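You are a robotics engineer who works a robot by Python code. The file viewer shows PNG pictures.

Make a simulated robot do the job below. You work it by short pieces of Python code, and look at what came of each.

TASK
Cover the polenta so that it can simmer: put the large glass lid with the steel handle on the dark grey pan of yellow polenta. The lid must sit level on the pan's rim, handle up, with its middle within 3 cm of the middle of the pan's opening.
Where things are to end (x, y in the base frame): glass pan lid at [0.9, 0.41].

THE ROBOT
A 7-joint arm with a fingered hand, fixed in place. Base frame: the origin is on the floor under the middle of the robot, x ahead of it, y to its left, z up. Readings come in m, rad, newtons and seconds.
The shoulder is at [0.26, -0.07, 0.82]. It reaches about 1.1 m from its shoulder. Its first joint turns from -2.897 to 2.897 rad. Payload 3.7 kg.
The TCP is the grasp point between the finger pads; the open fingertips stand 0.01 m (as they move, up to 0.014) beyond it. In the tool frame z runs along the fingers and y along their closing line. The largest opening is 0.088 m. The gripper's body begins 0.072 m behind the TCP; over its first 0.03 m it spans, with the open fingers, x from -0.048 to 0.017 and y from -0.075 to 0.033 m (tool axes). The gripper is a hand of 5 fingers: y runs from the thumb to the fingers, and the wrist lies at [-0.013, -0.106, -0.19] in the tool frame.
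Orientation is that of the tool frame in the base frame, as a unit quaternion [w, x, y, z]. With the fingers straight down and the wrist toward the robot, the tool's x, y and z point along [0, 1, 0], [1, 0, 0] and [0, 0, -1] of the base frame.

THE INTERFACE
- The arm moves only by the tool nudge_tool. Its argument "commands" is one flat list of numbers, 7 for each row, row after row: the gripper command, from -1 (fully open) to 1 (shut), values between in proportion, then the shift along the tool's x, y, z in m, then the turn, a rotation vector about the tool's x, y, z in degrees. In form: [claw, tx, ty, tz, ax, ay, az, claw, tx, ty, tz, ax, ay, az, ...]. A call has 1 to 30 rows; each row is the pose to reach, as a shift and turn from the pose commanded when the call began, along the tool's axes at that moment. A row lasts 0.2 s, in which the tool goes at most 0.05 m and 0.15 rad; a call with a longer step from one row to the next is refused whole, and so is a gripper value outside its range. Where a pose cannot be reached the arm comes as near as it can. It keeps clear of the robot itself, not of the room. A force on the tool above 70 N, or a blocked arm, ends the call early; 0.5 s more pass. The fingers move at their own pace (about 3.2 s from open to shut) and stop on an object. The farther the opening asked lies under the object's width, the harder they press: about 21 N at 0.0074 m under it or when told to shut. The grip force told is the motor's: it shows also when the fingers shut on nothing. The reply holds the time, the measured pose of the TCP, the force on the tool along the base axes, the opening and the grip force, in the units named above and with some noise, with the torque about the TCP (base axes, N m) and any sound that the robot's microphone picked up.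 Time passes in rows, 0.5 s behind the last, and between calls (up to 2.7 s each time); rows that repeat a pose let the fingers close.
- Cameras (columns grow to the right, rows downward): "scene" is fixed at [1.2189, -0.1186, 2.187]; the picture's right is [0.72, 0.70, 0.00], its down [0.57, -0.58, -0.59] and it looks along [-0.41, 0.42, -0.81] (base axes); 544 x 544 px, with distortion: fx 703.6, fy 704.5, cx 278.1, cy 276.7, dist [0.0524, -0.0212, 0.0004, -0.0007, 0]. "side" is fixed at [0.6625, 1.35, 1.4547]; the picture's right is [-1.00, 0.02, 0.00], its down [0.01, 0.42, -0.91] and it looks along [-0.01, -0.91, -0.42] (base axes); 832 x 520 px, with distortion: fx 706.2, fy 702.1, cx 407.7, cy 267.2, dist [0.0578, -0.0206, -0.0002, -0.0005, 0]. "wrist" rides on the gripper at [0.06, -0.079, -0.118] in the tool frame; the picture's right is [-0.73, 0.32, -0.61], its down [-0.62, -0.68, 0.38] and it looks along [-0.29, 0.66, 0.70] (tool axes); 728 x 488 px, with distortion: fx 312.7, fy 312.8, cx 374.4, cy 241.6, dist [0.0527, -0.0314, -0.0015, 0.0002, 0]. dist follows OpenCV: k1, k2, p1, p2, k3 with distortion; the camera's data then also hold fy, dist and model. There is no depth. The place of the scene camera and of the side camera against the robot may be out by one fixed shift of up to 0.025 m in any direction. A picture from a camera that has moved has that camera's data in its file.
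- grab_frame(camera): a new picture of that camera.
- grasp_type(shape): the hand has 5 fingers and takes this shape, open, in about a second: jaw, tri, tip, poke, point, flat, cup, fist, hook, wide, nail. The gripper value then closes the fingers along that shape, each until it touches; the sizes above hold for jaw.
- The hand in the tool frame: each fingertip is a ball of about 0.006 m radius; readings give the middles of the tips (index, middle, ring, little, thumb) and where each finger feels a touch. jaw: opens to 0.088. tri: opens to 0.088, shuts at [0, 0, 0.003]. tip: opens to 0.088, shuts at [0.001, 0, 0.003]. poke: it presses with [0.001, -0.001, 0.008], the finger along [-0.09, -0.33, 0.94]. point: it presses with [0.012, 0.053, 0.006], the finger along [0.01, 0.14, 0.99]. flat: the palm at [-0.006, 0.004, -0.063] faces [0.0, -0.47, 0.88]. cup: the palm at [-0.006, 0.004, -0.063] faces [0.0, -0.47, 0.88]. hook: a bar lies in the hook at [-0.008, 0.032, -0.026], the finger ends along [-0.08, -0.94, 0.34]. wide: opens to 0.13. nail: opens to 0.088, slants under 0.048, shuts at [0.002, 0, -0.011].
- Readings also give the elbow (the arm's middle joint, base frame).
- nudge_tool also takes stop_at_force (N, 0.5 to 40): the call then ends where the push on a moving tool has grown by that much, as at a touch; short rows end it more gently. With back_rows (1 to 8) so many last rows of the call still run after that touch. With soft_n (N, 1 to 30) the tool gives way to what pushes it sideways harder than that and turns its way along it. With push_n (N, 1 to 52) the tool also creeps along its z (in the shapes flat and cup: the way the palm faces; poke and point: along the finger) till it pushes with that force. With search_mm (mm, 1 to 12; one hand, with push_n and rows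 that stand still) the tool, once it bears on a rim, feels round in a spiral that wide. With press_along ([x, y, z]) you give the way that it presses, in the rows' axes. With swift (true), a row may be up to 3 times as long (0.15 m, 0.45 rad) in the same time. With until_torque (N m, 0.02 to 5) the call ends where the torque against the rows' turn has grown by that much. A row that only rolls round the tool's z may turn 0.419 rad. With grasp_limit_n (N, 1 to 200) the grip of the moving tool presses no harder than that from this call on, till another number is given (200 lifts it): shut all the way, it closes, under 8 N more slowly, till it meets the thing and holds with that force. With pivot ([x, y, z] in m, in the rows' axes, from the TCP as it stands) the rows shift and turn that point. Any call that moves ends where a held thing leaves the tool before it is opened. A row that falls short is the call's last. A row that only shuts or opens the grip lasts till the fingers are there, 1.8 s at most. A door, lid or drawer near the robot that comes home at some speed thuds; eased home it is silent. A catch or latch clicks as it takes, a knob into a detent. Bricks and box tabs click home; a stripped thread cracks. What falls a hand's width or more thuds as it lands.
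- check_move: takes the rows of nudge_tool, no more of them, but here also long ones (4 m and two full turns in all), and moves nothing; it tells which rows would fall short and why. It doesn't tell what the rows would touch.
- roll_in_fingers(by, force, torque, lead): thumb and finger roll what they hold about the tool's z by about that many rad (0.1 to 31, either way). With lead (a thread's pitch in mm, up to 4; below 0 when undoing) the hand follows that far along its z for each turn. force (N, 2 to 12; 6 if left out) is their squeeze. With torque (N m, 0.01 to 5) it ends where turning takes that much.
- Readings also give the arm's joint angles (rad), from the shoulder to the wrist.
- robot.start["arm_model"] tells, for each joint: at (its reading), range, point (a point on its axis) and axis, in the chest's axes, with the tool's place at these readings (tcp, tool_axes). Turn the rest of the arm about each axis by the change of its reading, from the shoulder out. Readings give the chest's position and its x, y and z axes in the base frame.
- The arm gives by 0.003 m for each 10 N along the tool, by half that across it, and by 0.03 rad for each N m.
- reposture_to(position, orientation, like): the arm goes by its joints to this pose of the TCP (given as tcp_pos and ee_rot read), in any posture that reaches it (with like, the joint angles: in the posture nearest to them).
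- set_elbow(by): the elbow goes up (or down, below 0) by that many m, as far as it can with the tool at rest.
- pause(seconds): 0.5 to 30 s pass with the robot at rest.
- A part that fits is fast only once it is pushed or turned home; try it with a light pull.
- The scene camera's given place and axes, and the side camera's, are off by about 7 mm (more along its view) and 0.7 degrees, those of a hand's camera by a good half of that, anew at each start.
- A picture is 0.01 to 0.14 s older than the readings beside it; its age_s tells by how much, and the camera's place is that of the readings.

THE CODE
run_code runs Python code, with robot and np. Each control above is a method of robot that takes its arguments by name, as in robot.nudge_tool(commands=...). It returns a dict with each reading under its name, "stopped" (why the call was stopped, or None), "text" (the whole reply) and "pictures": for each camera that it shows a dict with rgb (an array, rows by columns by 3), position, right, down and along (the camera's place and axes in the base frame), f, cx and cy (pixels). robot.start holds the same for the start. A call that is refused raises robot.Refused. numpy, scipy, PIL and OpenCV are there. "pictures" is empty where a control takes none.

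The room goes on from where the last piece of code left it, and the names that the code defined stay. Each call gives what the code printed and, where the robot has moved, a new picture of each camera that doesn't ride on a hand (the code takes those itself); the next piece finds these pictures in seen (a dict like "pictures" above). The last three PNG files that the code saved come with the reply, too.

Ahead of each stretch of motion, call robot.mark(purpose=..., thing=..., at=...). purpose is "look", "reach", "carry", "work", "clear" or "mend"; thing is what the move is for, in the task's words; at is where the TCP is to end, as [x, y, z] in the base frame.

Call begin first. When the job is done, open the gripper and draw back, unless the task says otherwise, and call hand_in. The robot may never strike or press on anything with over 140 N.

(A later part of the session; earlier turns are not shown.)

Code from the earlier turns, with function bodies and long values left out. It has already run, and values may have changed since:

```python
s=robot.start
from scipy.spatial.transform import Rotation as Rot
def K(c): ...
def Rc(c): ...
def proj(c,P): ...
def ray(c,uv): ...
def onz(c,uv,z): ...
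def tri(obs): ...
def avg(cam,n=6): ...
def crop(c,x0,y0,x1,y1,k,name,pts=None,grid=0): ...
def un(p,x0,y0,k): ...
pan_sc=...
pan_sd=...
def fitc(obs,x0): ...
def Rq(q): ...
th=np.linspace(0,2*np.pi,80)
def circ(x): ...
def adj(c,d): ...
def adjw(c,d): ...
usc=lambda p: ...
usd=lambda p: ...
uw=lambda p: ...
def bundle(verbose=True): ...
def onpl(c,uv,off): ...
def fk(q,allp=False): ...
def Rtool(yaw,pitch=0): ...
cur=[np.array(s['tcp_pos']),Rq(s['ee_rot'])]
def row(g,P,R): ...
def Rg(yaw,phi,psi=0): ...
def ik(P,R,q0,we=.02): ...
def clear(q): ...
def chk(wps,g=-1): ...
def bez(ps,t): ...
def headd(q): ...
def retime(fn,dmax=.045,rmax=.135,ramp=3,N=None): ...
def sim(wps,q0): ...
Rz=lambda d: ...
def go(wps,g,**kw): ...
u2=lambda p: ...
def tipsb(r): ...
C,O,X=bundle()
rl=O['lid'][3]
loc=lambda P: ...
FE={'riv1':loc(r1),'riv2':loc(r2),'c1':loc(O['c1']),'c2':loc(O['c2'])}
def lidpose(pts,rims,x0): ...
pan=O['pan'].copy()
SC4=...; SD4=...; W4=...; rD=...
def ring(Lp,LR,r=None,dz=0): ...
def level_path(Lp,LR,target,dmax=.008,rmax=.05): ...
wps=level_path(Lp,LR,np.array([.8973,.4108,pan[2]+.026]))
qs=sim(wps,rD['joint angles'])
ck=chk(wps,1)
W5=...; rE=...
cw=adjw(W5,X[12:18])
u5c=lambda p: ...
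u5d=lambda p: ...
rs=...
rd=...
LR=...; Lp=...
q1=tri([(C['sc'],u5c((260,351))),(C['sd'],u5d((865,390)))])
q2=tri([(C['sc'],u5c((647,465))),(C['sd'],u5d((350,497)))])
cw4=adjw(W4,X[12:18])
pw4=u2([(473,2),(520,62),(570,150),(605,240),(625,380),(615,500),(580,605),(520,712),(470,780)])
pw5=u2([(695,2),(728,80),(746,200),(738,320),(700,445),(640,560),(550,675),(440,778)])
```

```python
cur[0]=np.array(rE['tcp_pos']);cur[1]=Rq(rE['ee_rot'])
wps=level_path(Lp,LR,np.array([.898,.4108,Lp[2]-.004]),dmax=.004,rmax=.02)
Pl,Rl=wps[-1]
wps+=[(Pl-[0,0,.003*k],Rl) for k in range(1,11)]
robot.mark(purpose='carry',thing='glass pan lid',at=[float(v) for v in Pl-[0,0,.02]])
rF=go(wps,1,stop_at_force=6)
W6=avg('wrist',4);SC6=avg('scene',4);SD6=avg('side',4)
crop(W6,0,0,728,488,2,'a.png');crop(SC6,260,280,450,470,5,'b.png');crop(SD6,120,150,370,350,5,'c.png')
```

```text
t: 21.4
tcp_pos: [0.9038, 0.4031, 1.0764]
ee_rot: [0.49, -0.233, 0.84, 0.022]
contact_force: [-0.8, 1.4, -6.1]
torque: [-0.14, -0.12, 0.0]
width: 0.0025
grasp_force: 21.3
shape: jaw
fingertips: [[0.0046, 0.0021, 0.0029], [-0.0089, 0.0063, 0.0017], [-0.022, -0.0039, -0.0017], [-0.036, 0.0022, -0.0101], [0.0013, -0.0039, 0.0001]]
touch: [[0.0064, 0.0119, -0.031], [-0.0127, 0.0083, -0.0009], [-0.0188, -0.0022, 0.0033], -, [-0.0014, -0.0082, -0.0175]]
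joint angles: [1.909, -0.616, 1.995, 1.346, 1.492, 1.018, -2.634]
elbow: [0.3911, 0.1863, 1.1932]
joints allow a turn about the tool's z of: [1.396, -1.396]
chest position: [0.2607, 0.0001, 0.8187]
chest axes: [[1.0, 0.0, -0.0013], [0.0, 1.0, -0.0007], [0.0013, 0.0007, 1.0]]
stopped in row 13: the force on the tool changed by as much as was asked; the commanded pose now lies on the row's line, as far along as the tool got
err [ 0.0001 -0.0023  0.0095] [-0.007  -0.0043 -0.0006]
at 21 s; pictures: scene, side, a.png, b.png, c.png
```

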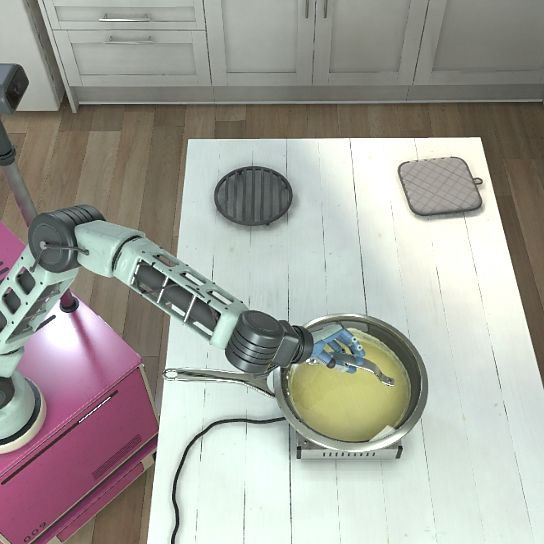

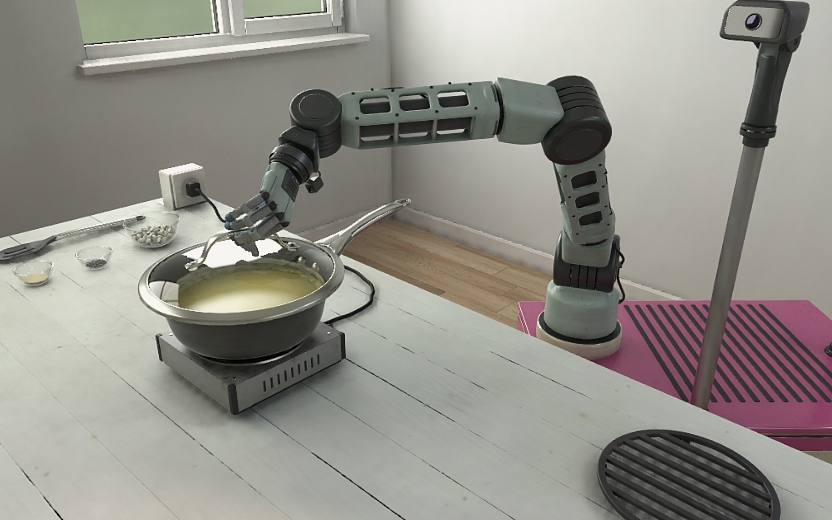

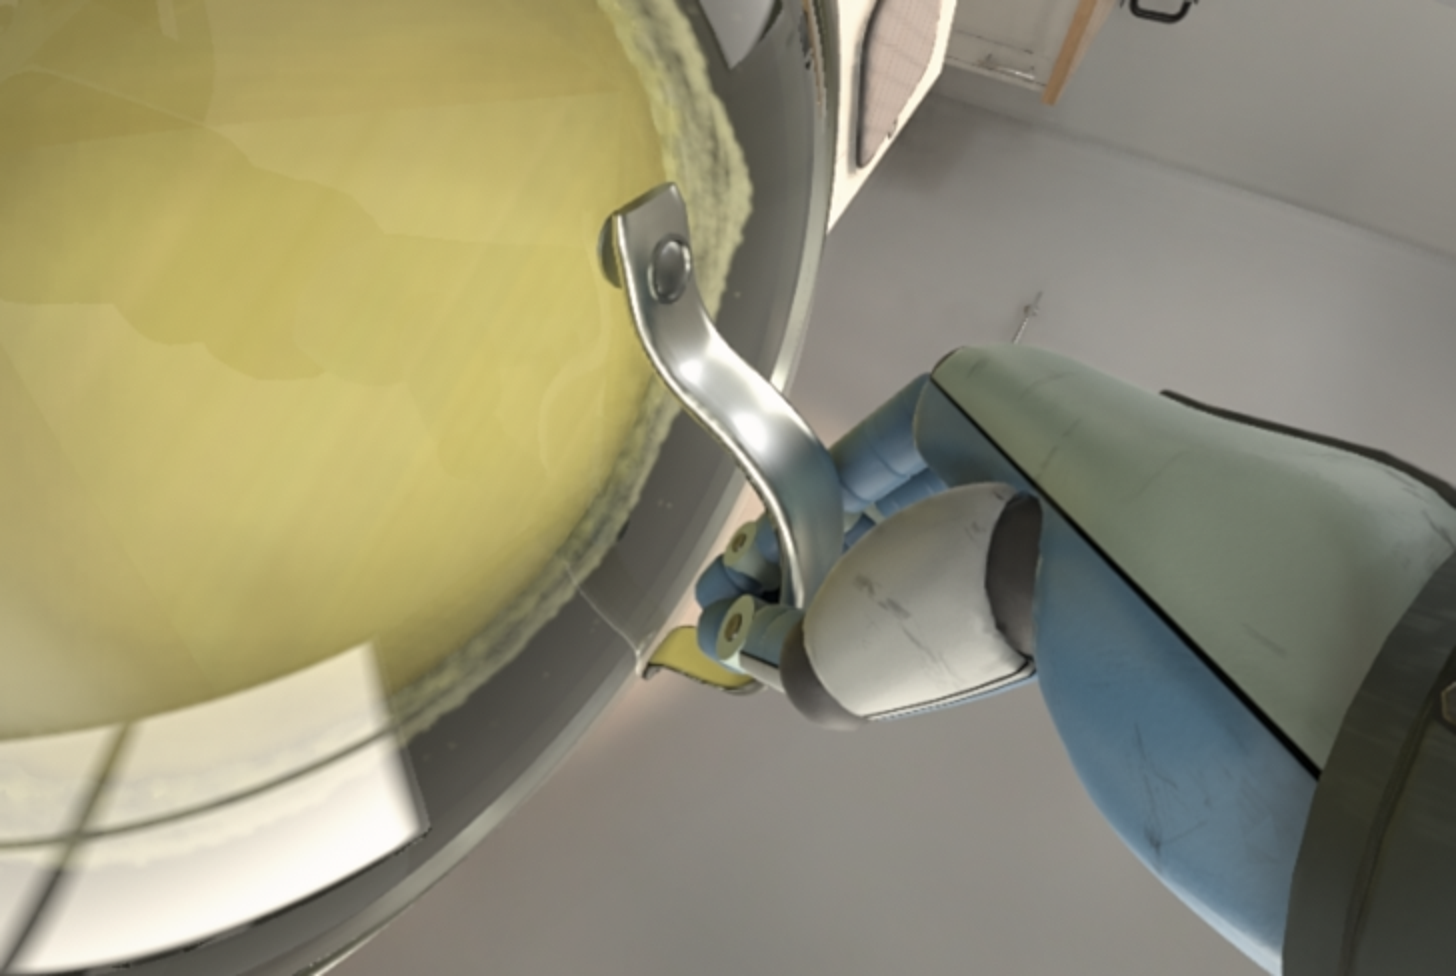

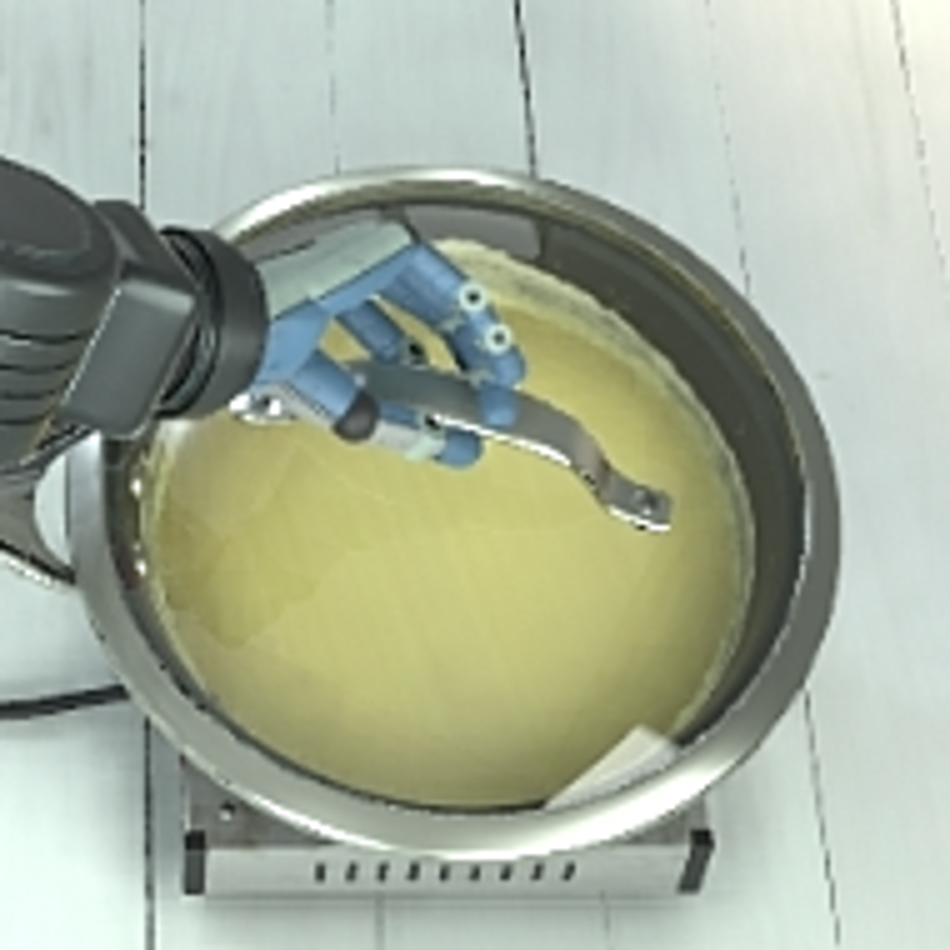

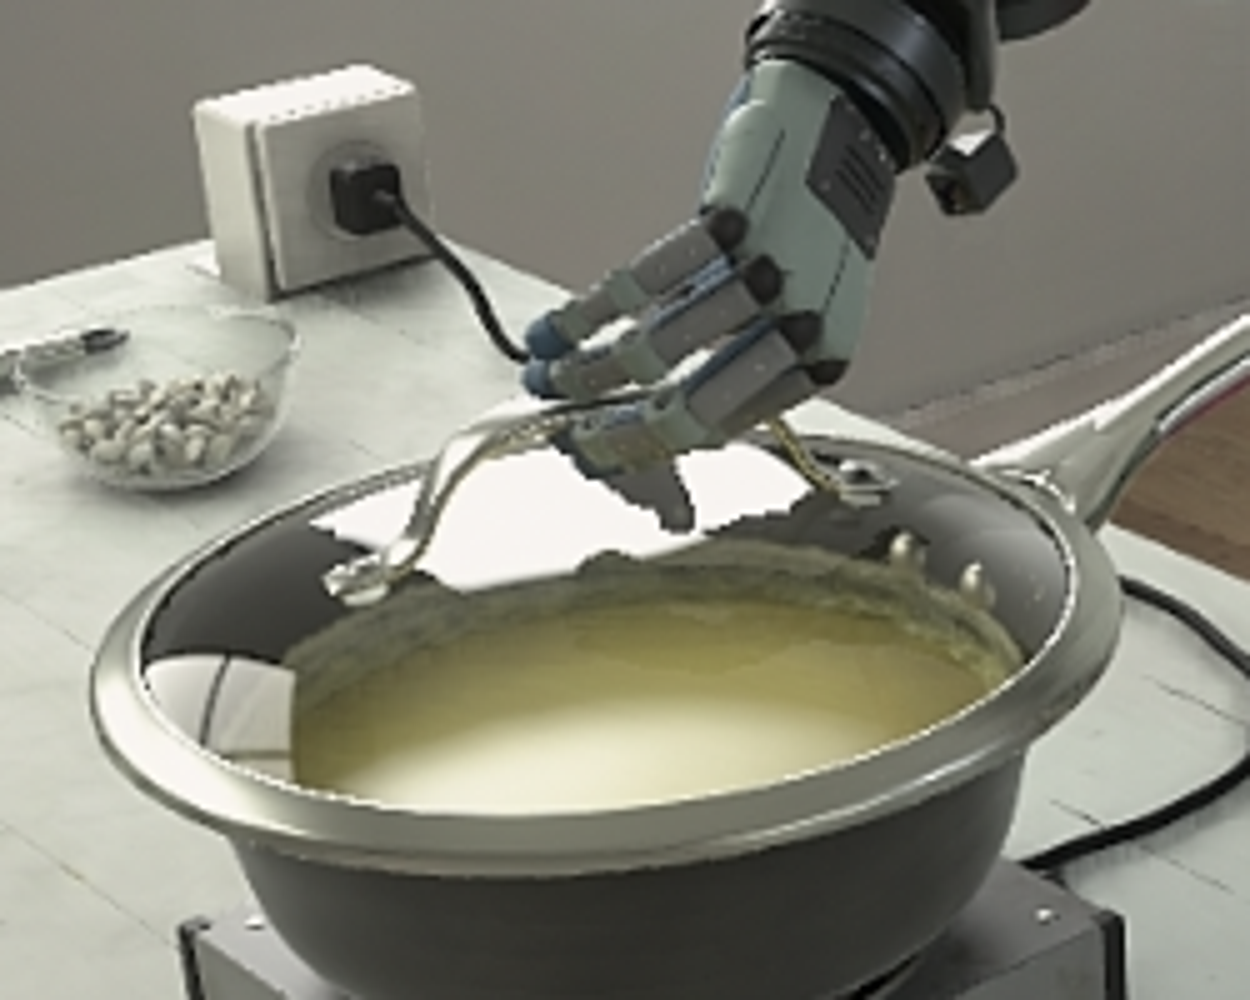

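```python
cw=adjw(W6,X[12:18])
rs=u5c([(220,228),(320,181),(440,166),(570,188),(700,255),(800,372),(843,530),(815,660),(730,770),(610,838),(480,862),(330,838),(200,765),(105,645),(65,490)])
rd=u5d([(89,700),(120,620),(200,552),(300,497),(830,434),(950,458),(1050,503),(1105,560),(1124,625),(1090,700),(1000,770),(850,833),(650,872),(480,879),(300,858),(180,815),(112,758)])
Lp,LR=lidpose([(cw,'riv1',u2((670,269))),(cw,'c1',u2((672,183))),(cw,'c2',u2((616,213))),(C['sc'],'riv2',u5c((648,503))),(C['sc'],'riv1',u5c((266,400))),(C['sd'],'riv1',u5d((853,471))),(C['sd'],'riv2',u5d((345,575)))],[(C['sc'],rs),(C['sd'],rd)],pan[:3])
print(cur[1].round(2))
Ps=cur[0]+[0,0,-.0015];Rs=cur[1].copy()
Pout=Ps-.08*Rs[:,2]+[-.02,-.015,.10]
out=retime(lambda t:(bez([Ps,Ps-.025*Rs[:,2]+[0,0,.045],Pout],t),Rs),dmax=.035,ramp=3)
print(Pout,len(out),chk(out,-.3))
opn=np.array([[0.0055, 0.0342, 0.005], [-0.0087, 0.0328, 0.0026], [-0.0235, 0.0338, 0.0], [0.0003, -0.0336, 0.0032]]+s['fingertips'])
print(((Ps+opn@Rs.T-Lp)@LR).round(3))
```

```text
cost 22.2 centre [0.8984 0.4105 1.0165] normal [-0.004  0.011  1.   ] tilt 0.7 yaw 28.0
[[-0.41 -0.41  0.81]
 [-0.37  0.89  0.27]
 [-0.83 -0.19 -0.52]]
[0.81879491 0.36688603 1.21642476] 7 every row is in reach
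[[ 0.004  0.022  0.045]
 [ 0.01   0.023  0.058]
 [ 0.016  0.026  0.072]
 [ 0.002 -0.043  0.062]
 [ 0.003  0.038  0.043]
 [ 0.011  0.04   0.055]
 [ 0.016  0.042  0.068]
 [ 0.01   0.044  0.087]
 [-0.001 -0.059  0.067]]
at 21 s; pictures: scene, side
```

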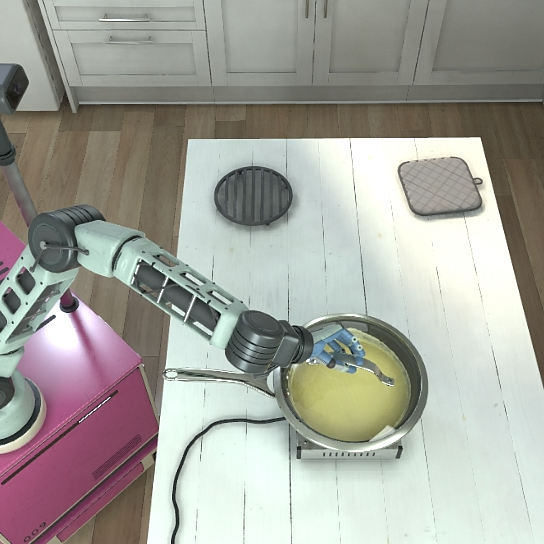

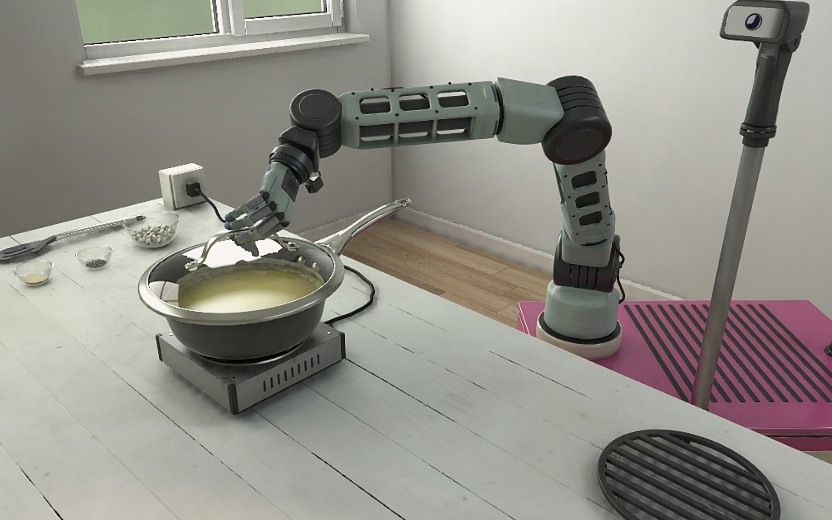

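```python
Ps=cur[0]+[0,0,-.001]
robot.mark(purpose='clear',thing='glass pan lid',at=[float(v) for v in Pout])
rG=go([(Ps,Rs)]*3,[1,-.5,-.5])
print(rG.get('touch'),((tipsb(rG)-Lp)@LR).round(3))
if rG['width']>.058 and 'touch' not in rG['text']:
    rH=go(out,np.linspace(-.6,-1,len(out)))
W7=avg('wrist',4);SC7=avg('scene',4);SD7=avg('side',4)
crop(W7,0,0,728,488,2,'a.png');crop(SC7,260,280,450,470,5,'b.png');crop(SD7,120,150,370,350,5,'c.png')
```

```text
t: 23.3
tcp_pos: [0.9054, 0.4042, 1.0733]
ee_rot: [0.49, -0.232, 0.84, 0.023]
contact_force: [0.3, -0.4, -0.1]
mean force: [0.3, 0.37, 0.13]
torque: [-0.01, -0.01, -0.01]
width: 0.0653
grasp_force: 0.1
shape: jaw
fingertips: [[0.0057, 0.0378, 0.0026], [-0.0095, 0.0384, 0.0025], [-0.023, 0.039, 0.0002], [-0.0347, 0.0393, -0.0116], [0.0006, -0.0392, 0.0023]]
joint angles: [1.909, -0.618, 1.997, 1.346, 1.497, 1.018, -2.632]
elbow: [0.3914, 0.1869, 1.1888]
joints allow a turn about the tool's z of: [1.396, -1.396]
chest position: [0.2606, 0.0, 0.8188]
chest axes: [[1.0, 0.0, -0.0011], [0.0, 1.0, -0.0006], [0.0011, 0.0006, 1.0]]
err [ 0.0016  0.0011 -0.0021] [ 0.0027  0.0005 -0.0007]
None [[ 0.004  0.027  0.044]
 [ 0.012  0.029  0.057]
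 [ 0.018  0.032  0.069]
 [ 0.014  0.035  0.085]
 [ 0.003 -0.048  0.062]]
t: 25.2
tcp_pos: [0.8203, 0.3672, 1.2147]
ee_rot: [0.49, -0.232, 0.84, 0.022]
contact_force: [0.2, 0.8, -0.1]
torque: [0.03, 0.01, -0.01]
width: 0.0806
grasp_force: 0.0
shape: jaw
fingertips: [[0.0051, 0.0506, 0.0018], [-0.0104, 0.0496, 0.0024], [-0.0233, 0.0509, 0.0001], [-0.0368, 0.0452, -0.016], [0.0006, -0.0501, 0.0002]]
joint angles: [1.684, -0.431, 1.794, 1.29, 1.246, 1.101, -2.395]
elbow: [0.3227, 0.1277, 1.2385]
joints allow a turn about the tool's z of: [4.189, -1.396]
chest position: [0.2607, 0.0009, 0.819]
chest axes: [[1.0, 0.0, -0.001], [0.0, 1.0, -0.0004], [0.001, 0.0004, 1.0]]
err [ 0.0015  0.0003 -0.0017] [ 0.001   0.     -0.0017]
at 28 s; pictures: scene, side, a.png, b.png, c.png
```

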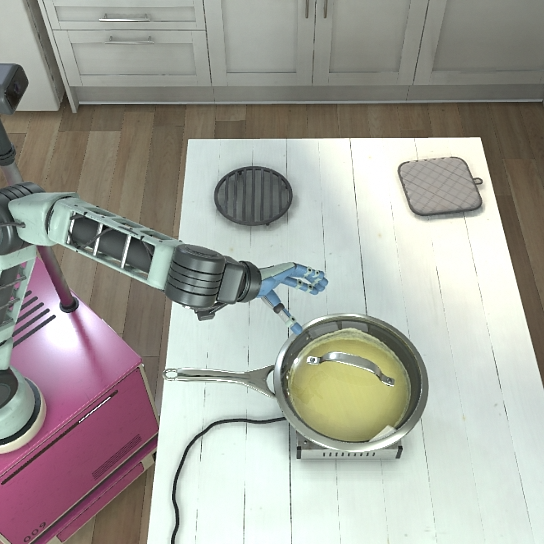

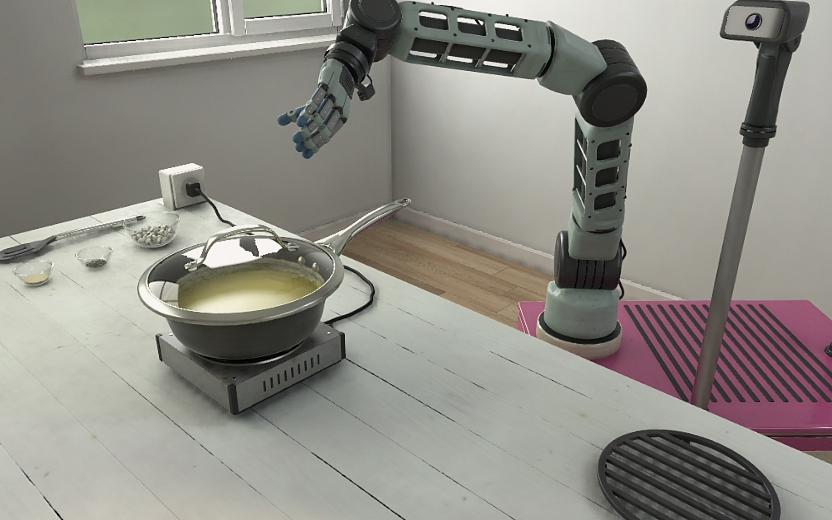

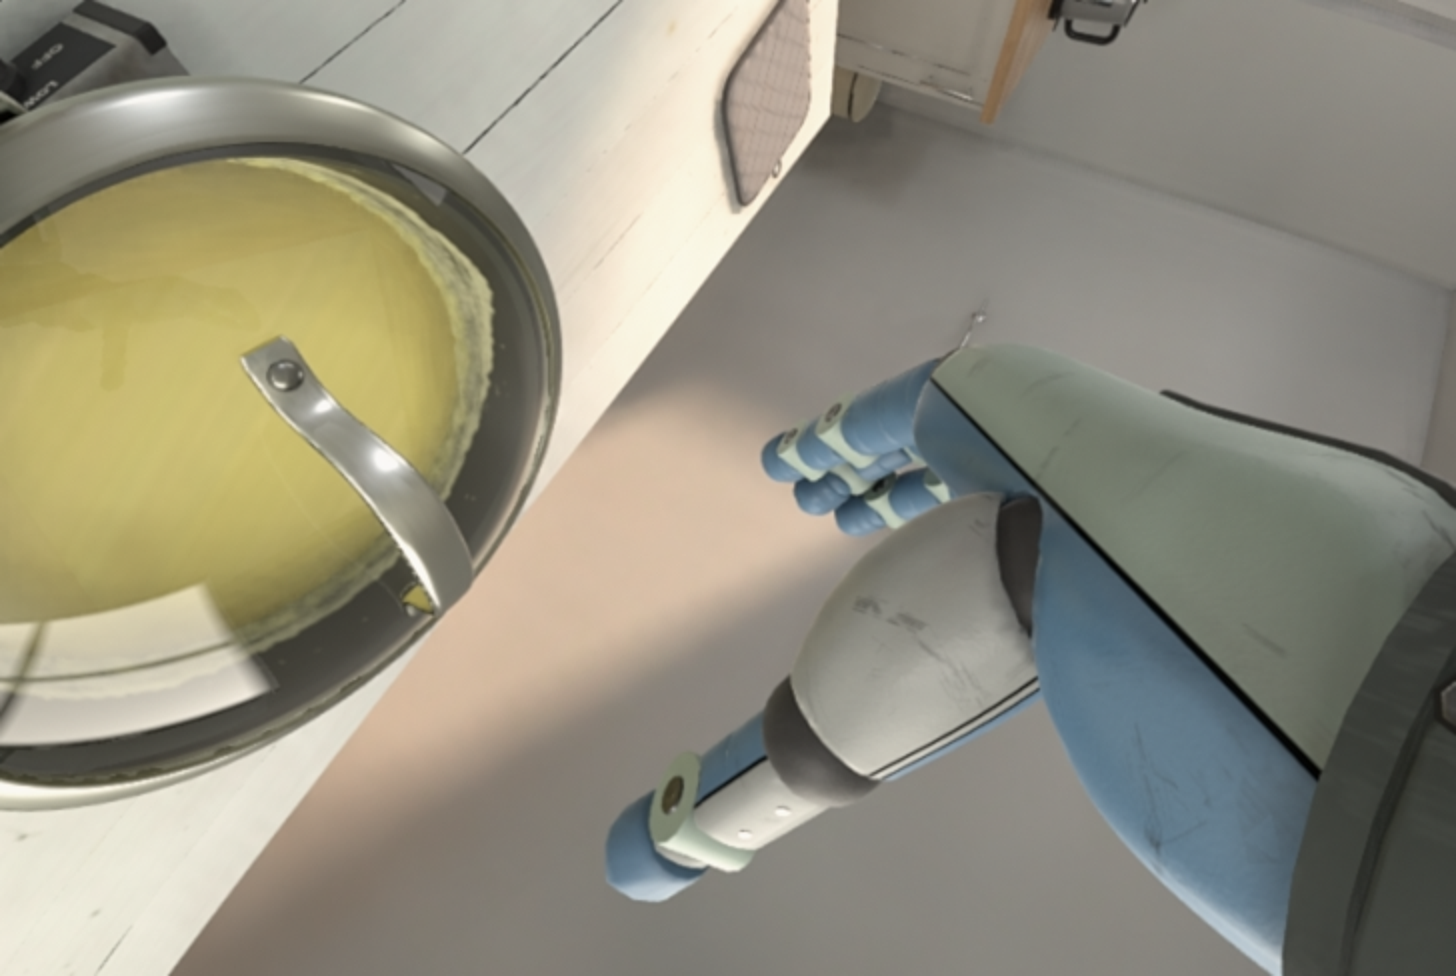

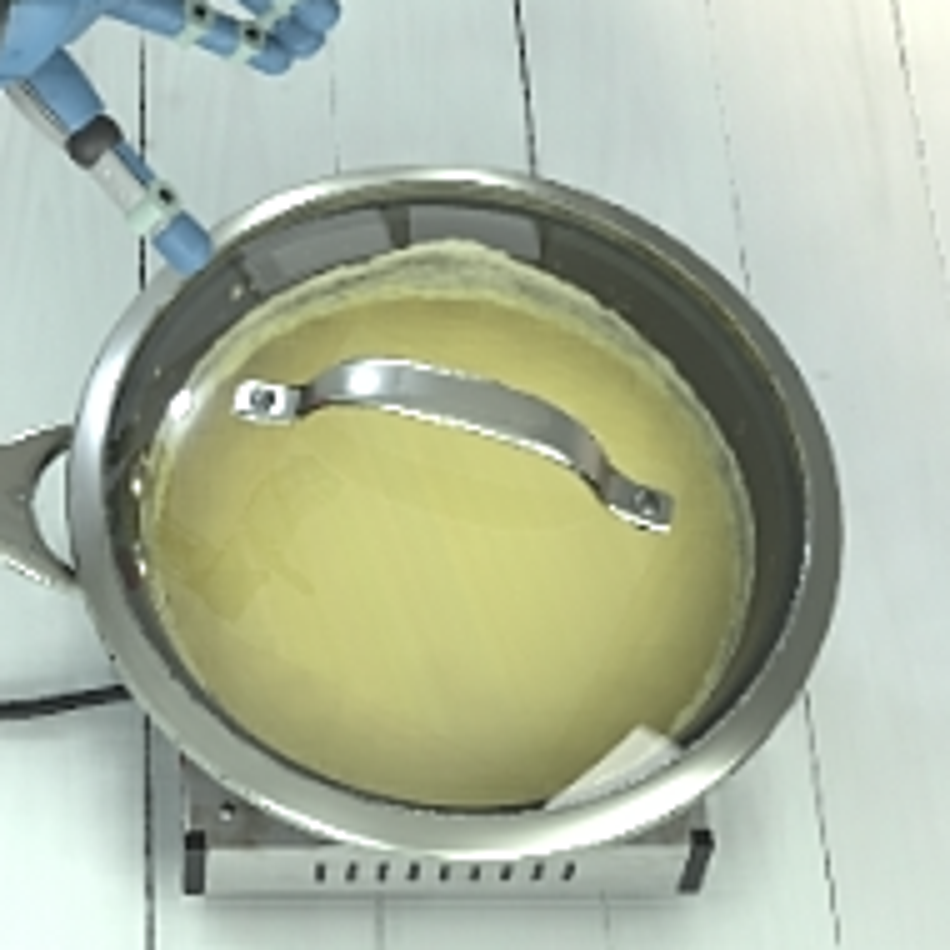

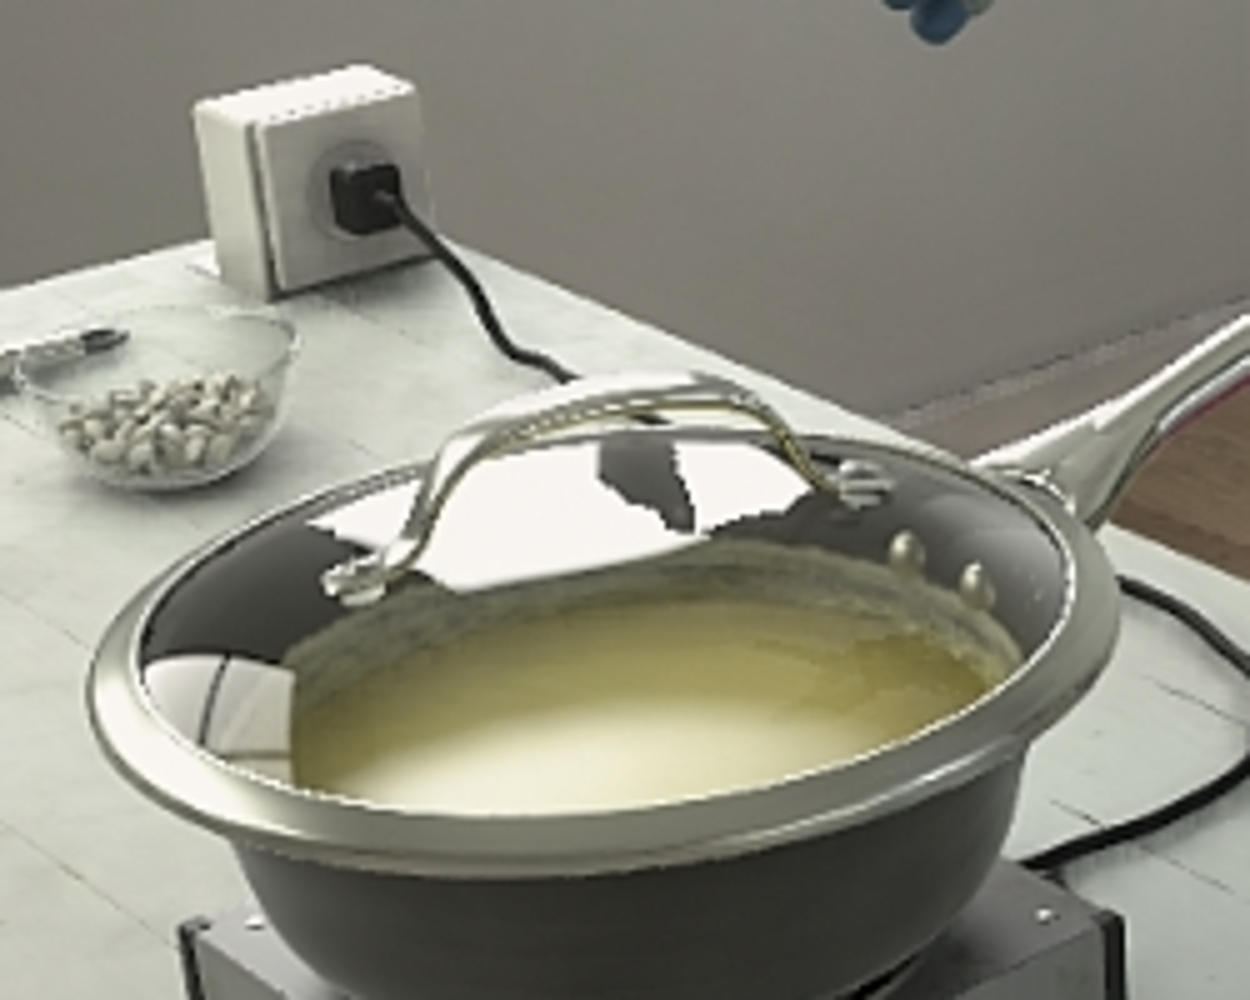

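```python
cw=adjw(W7,X[12:18])
rs=u5c([(110,335),(220,228),(320,181),(440,166),(570,188),(700,255),(801,372),(845,530),(816,660),(730,771),(610,839),(480,862),(330,838),(200,765),(106,645),(66,490)])
rd=u5d([(85,700),(117,620),(198,552),(300,497),(830,434),(950,458),(1048,503),(1102,560),(1121,625),(1088,700),(1000,770),(850,833),(650,872),(480,879),(300,858),(178,815),(110,758)])
rw=u2([(20,118),(120,85),(230,74),(350,97),(470,160),(540,260),(563,370),(535,490),(380,672),(250,755),(120,800),(20,811)])
Lp,LR=lidpose([(cw,'riv1',u2((285,375))),(C['sc'],'riv2',u5c((648,503))),(C['sc'],'riv1',u5c((265,400))),(C['sd'],'riv1',u5d((851,471))),(C['sd'],'riv2',u5d((343,575)))],[(C['sc'],rs),(C['sd'],rd),(cw,rw)],pan[:3])
print('off centre',np.linalg.norm(Lp[:2]-pan[:2]))
```

```text
cost 32.5 centre [0.899  0.4113 1.0173] normal [-0.005  0.008  1.   ] tilt 0.6 yaw 28.0
off centre 0.0017103663400559797
at 28 s; pictures: none, as the robot has not moved
```

Request:
hand_in()

```text
Handed in.
```

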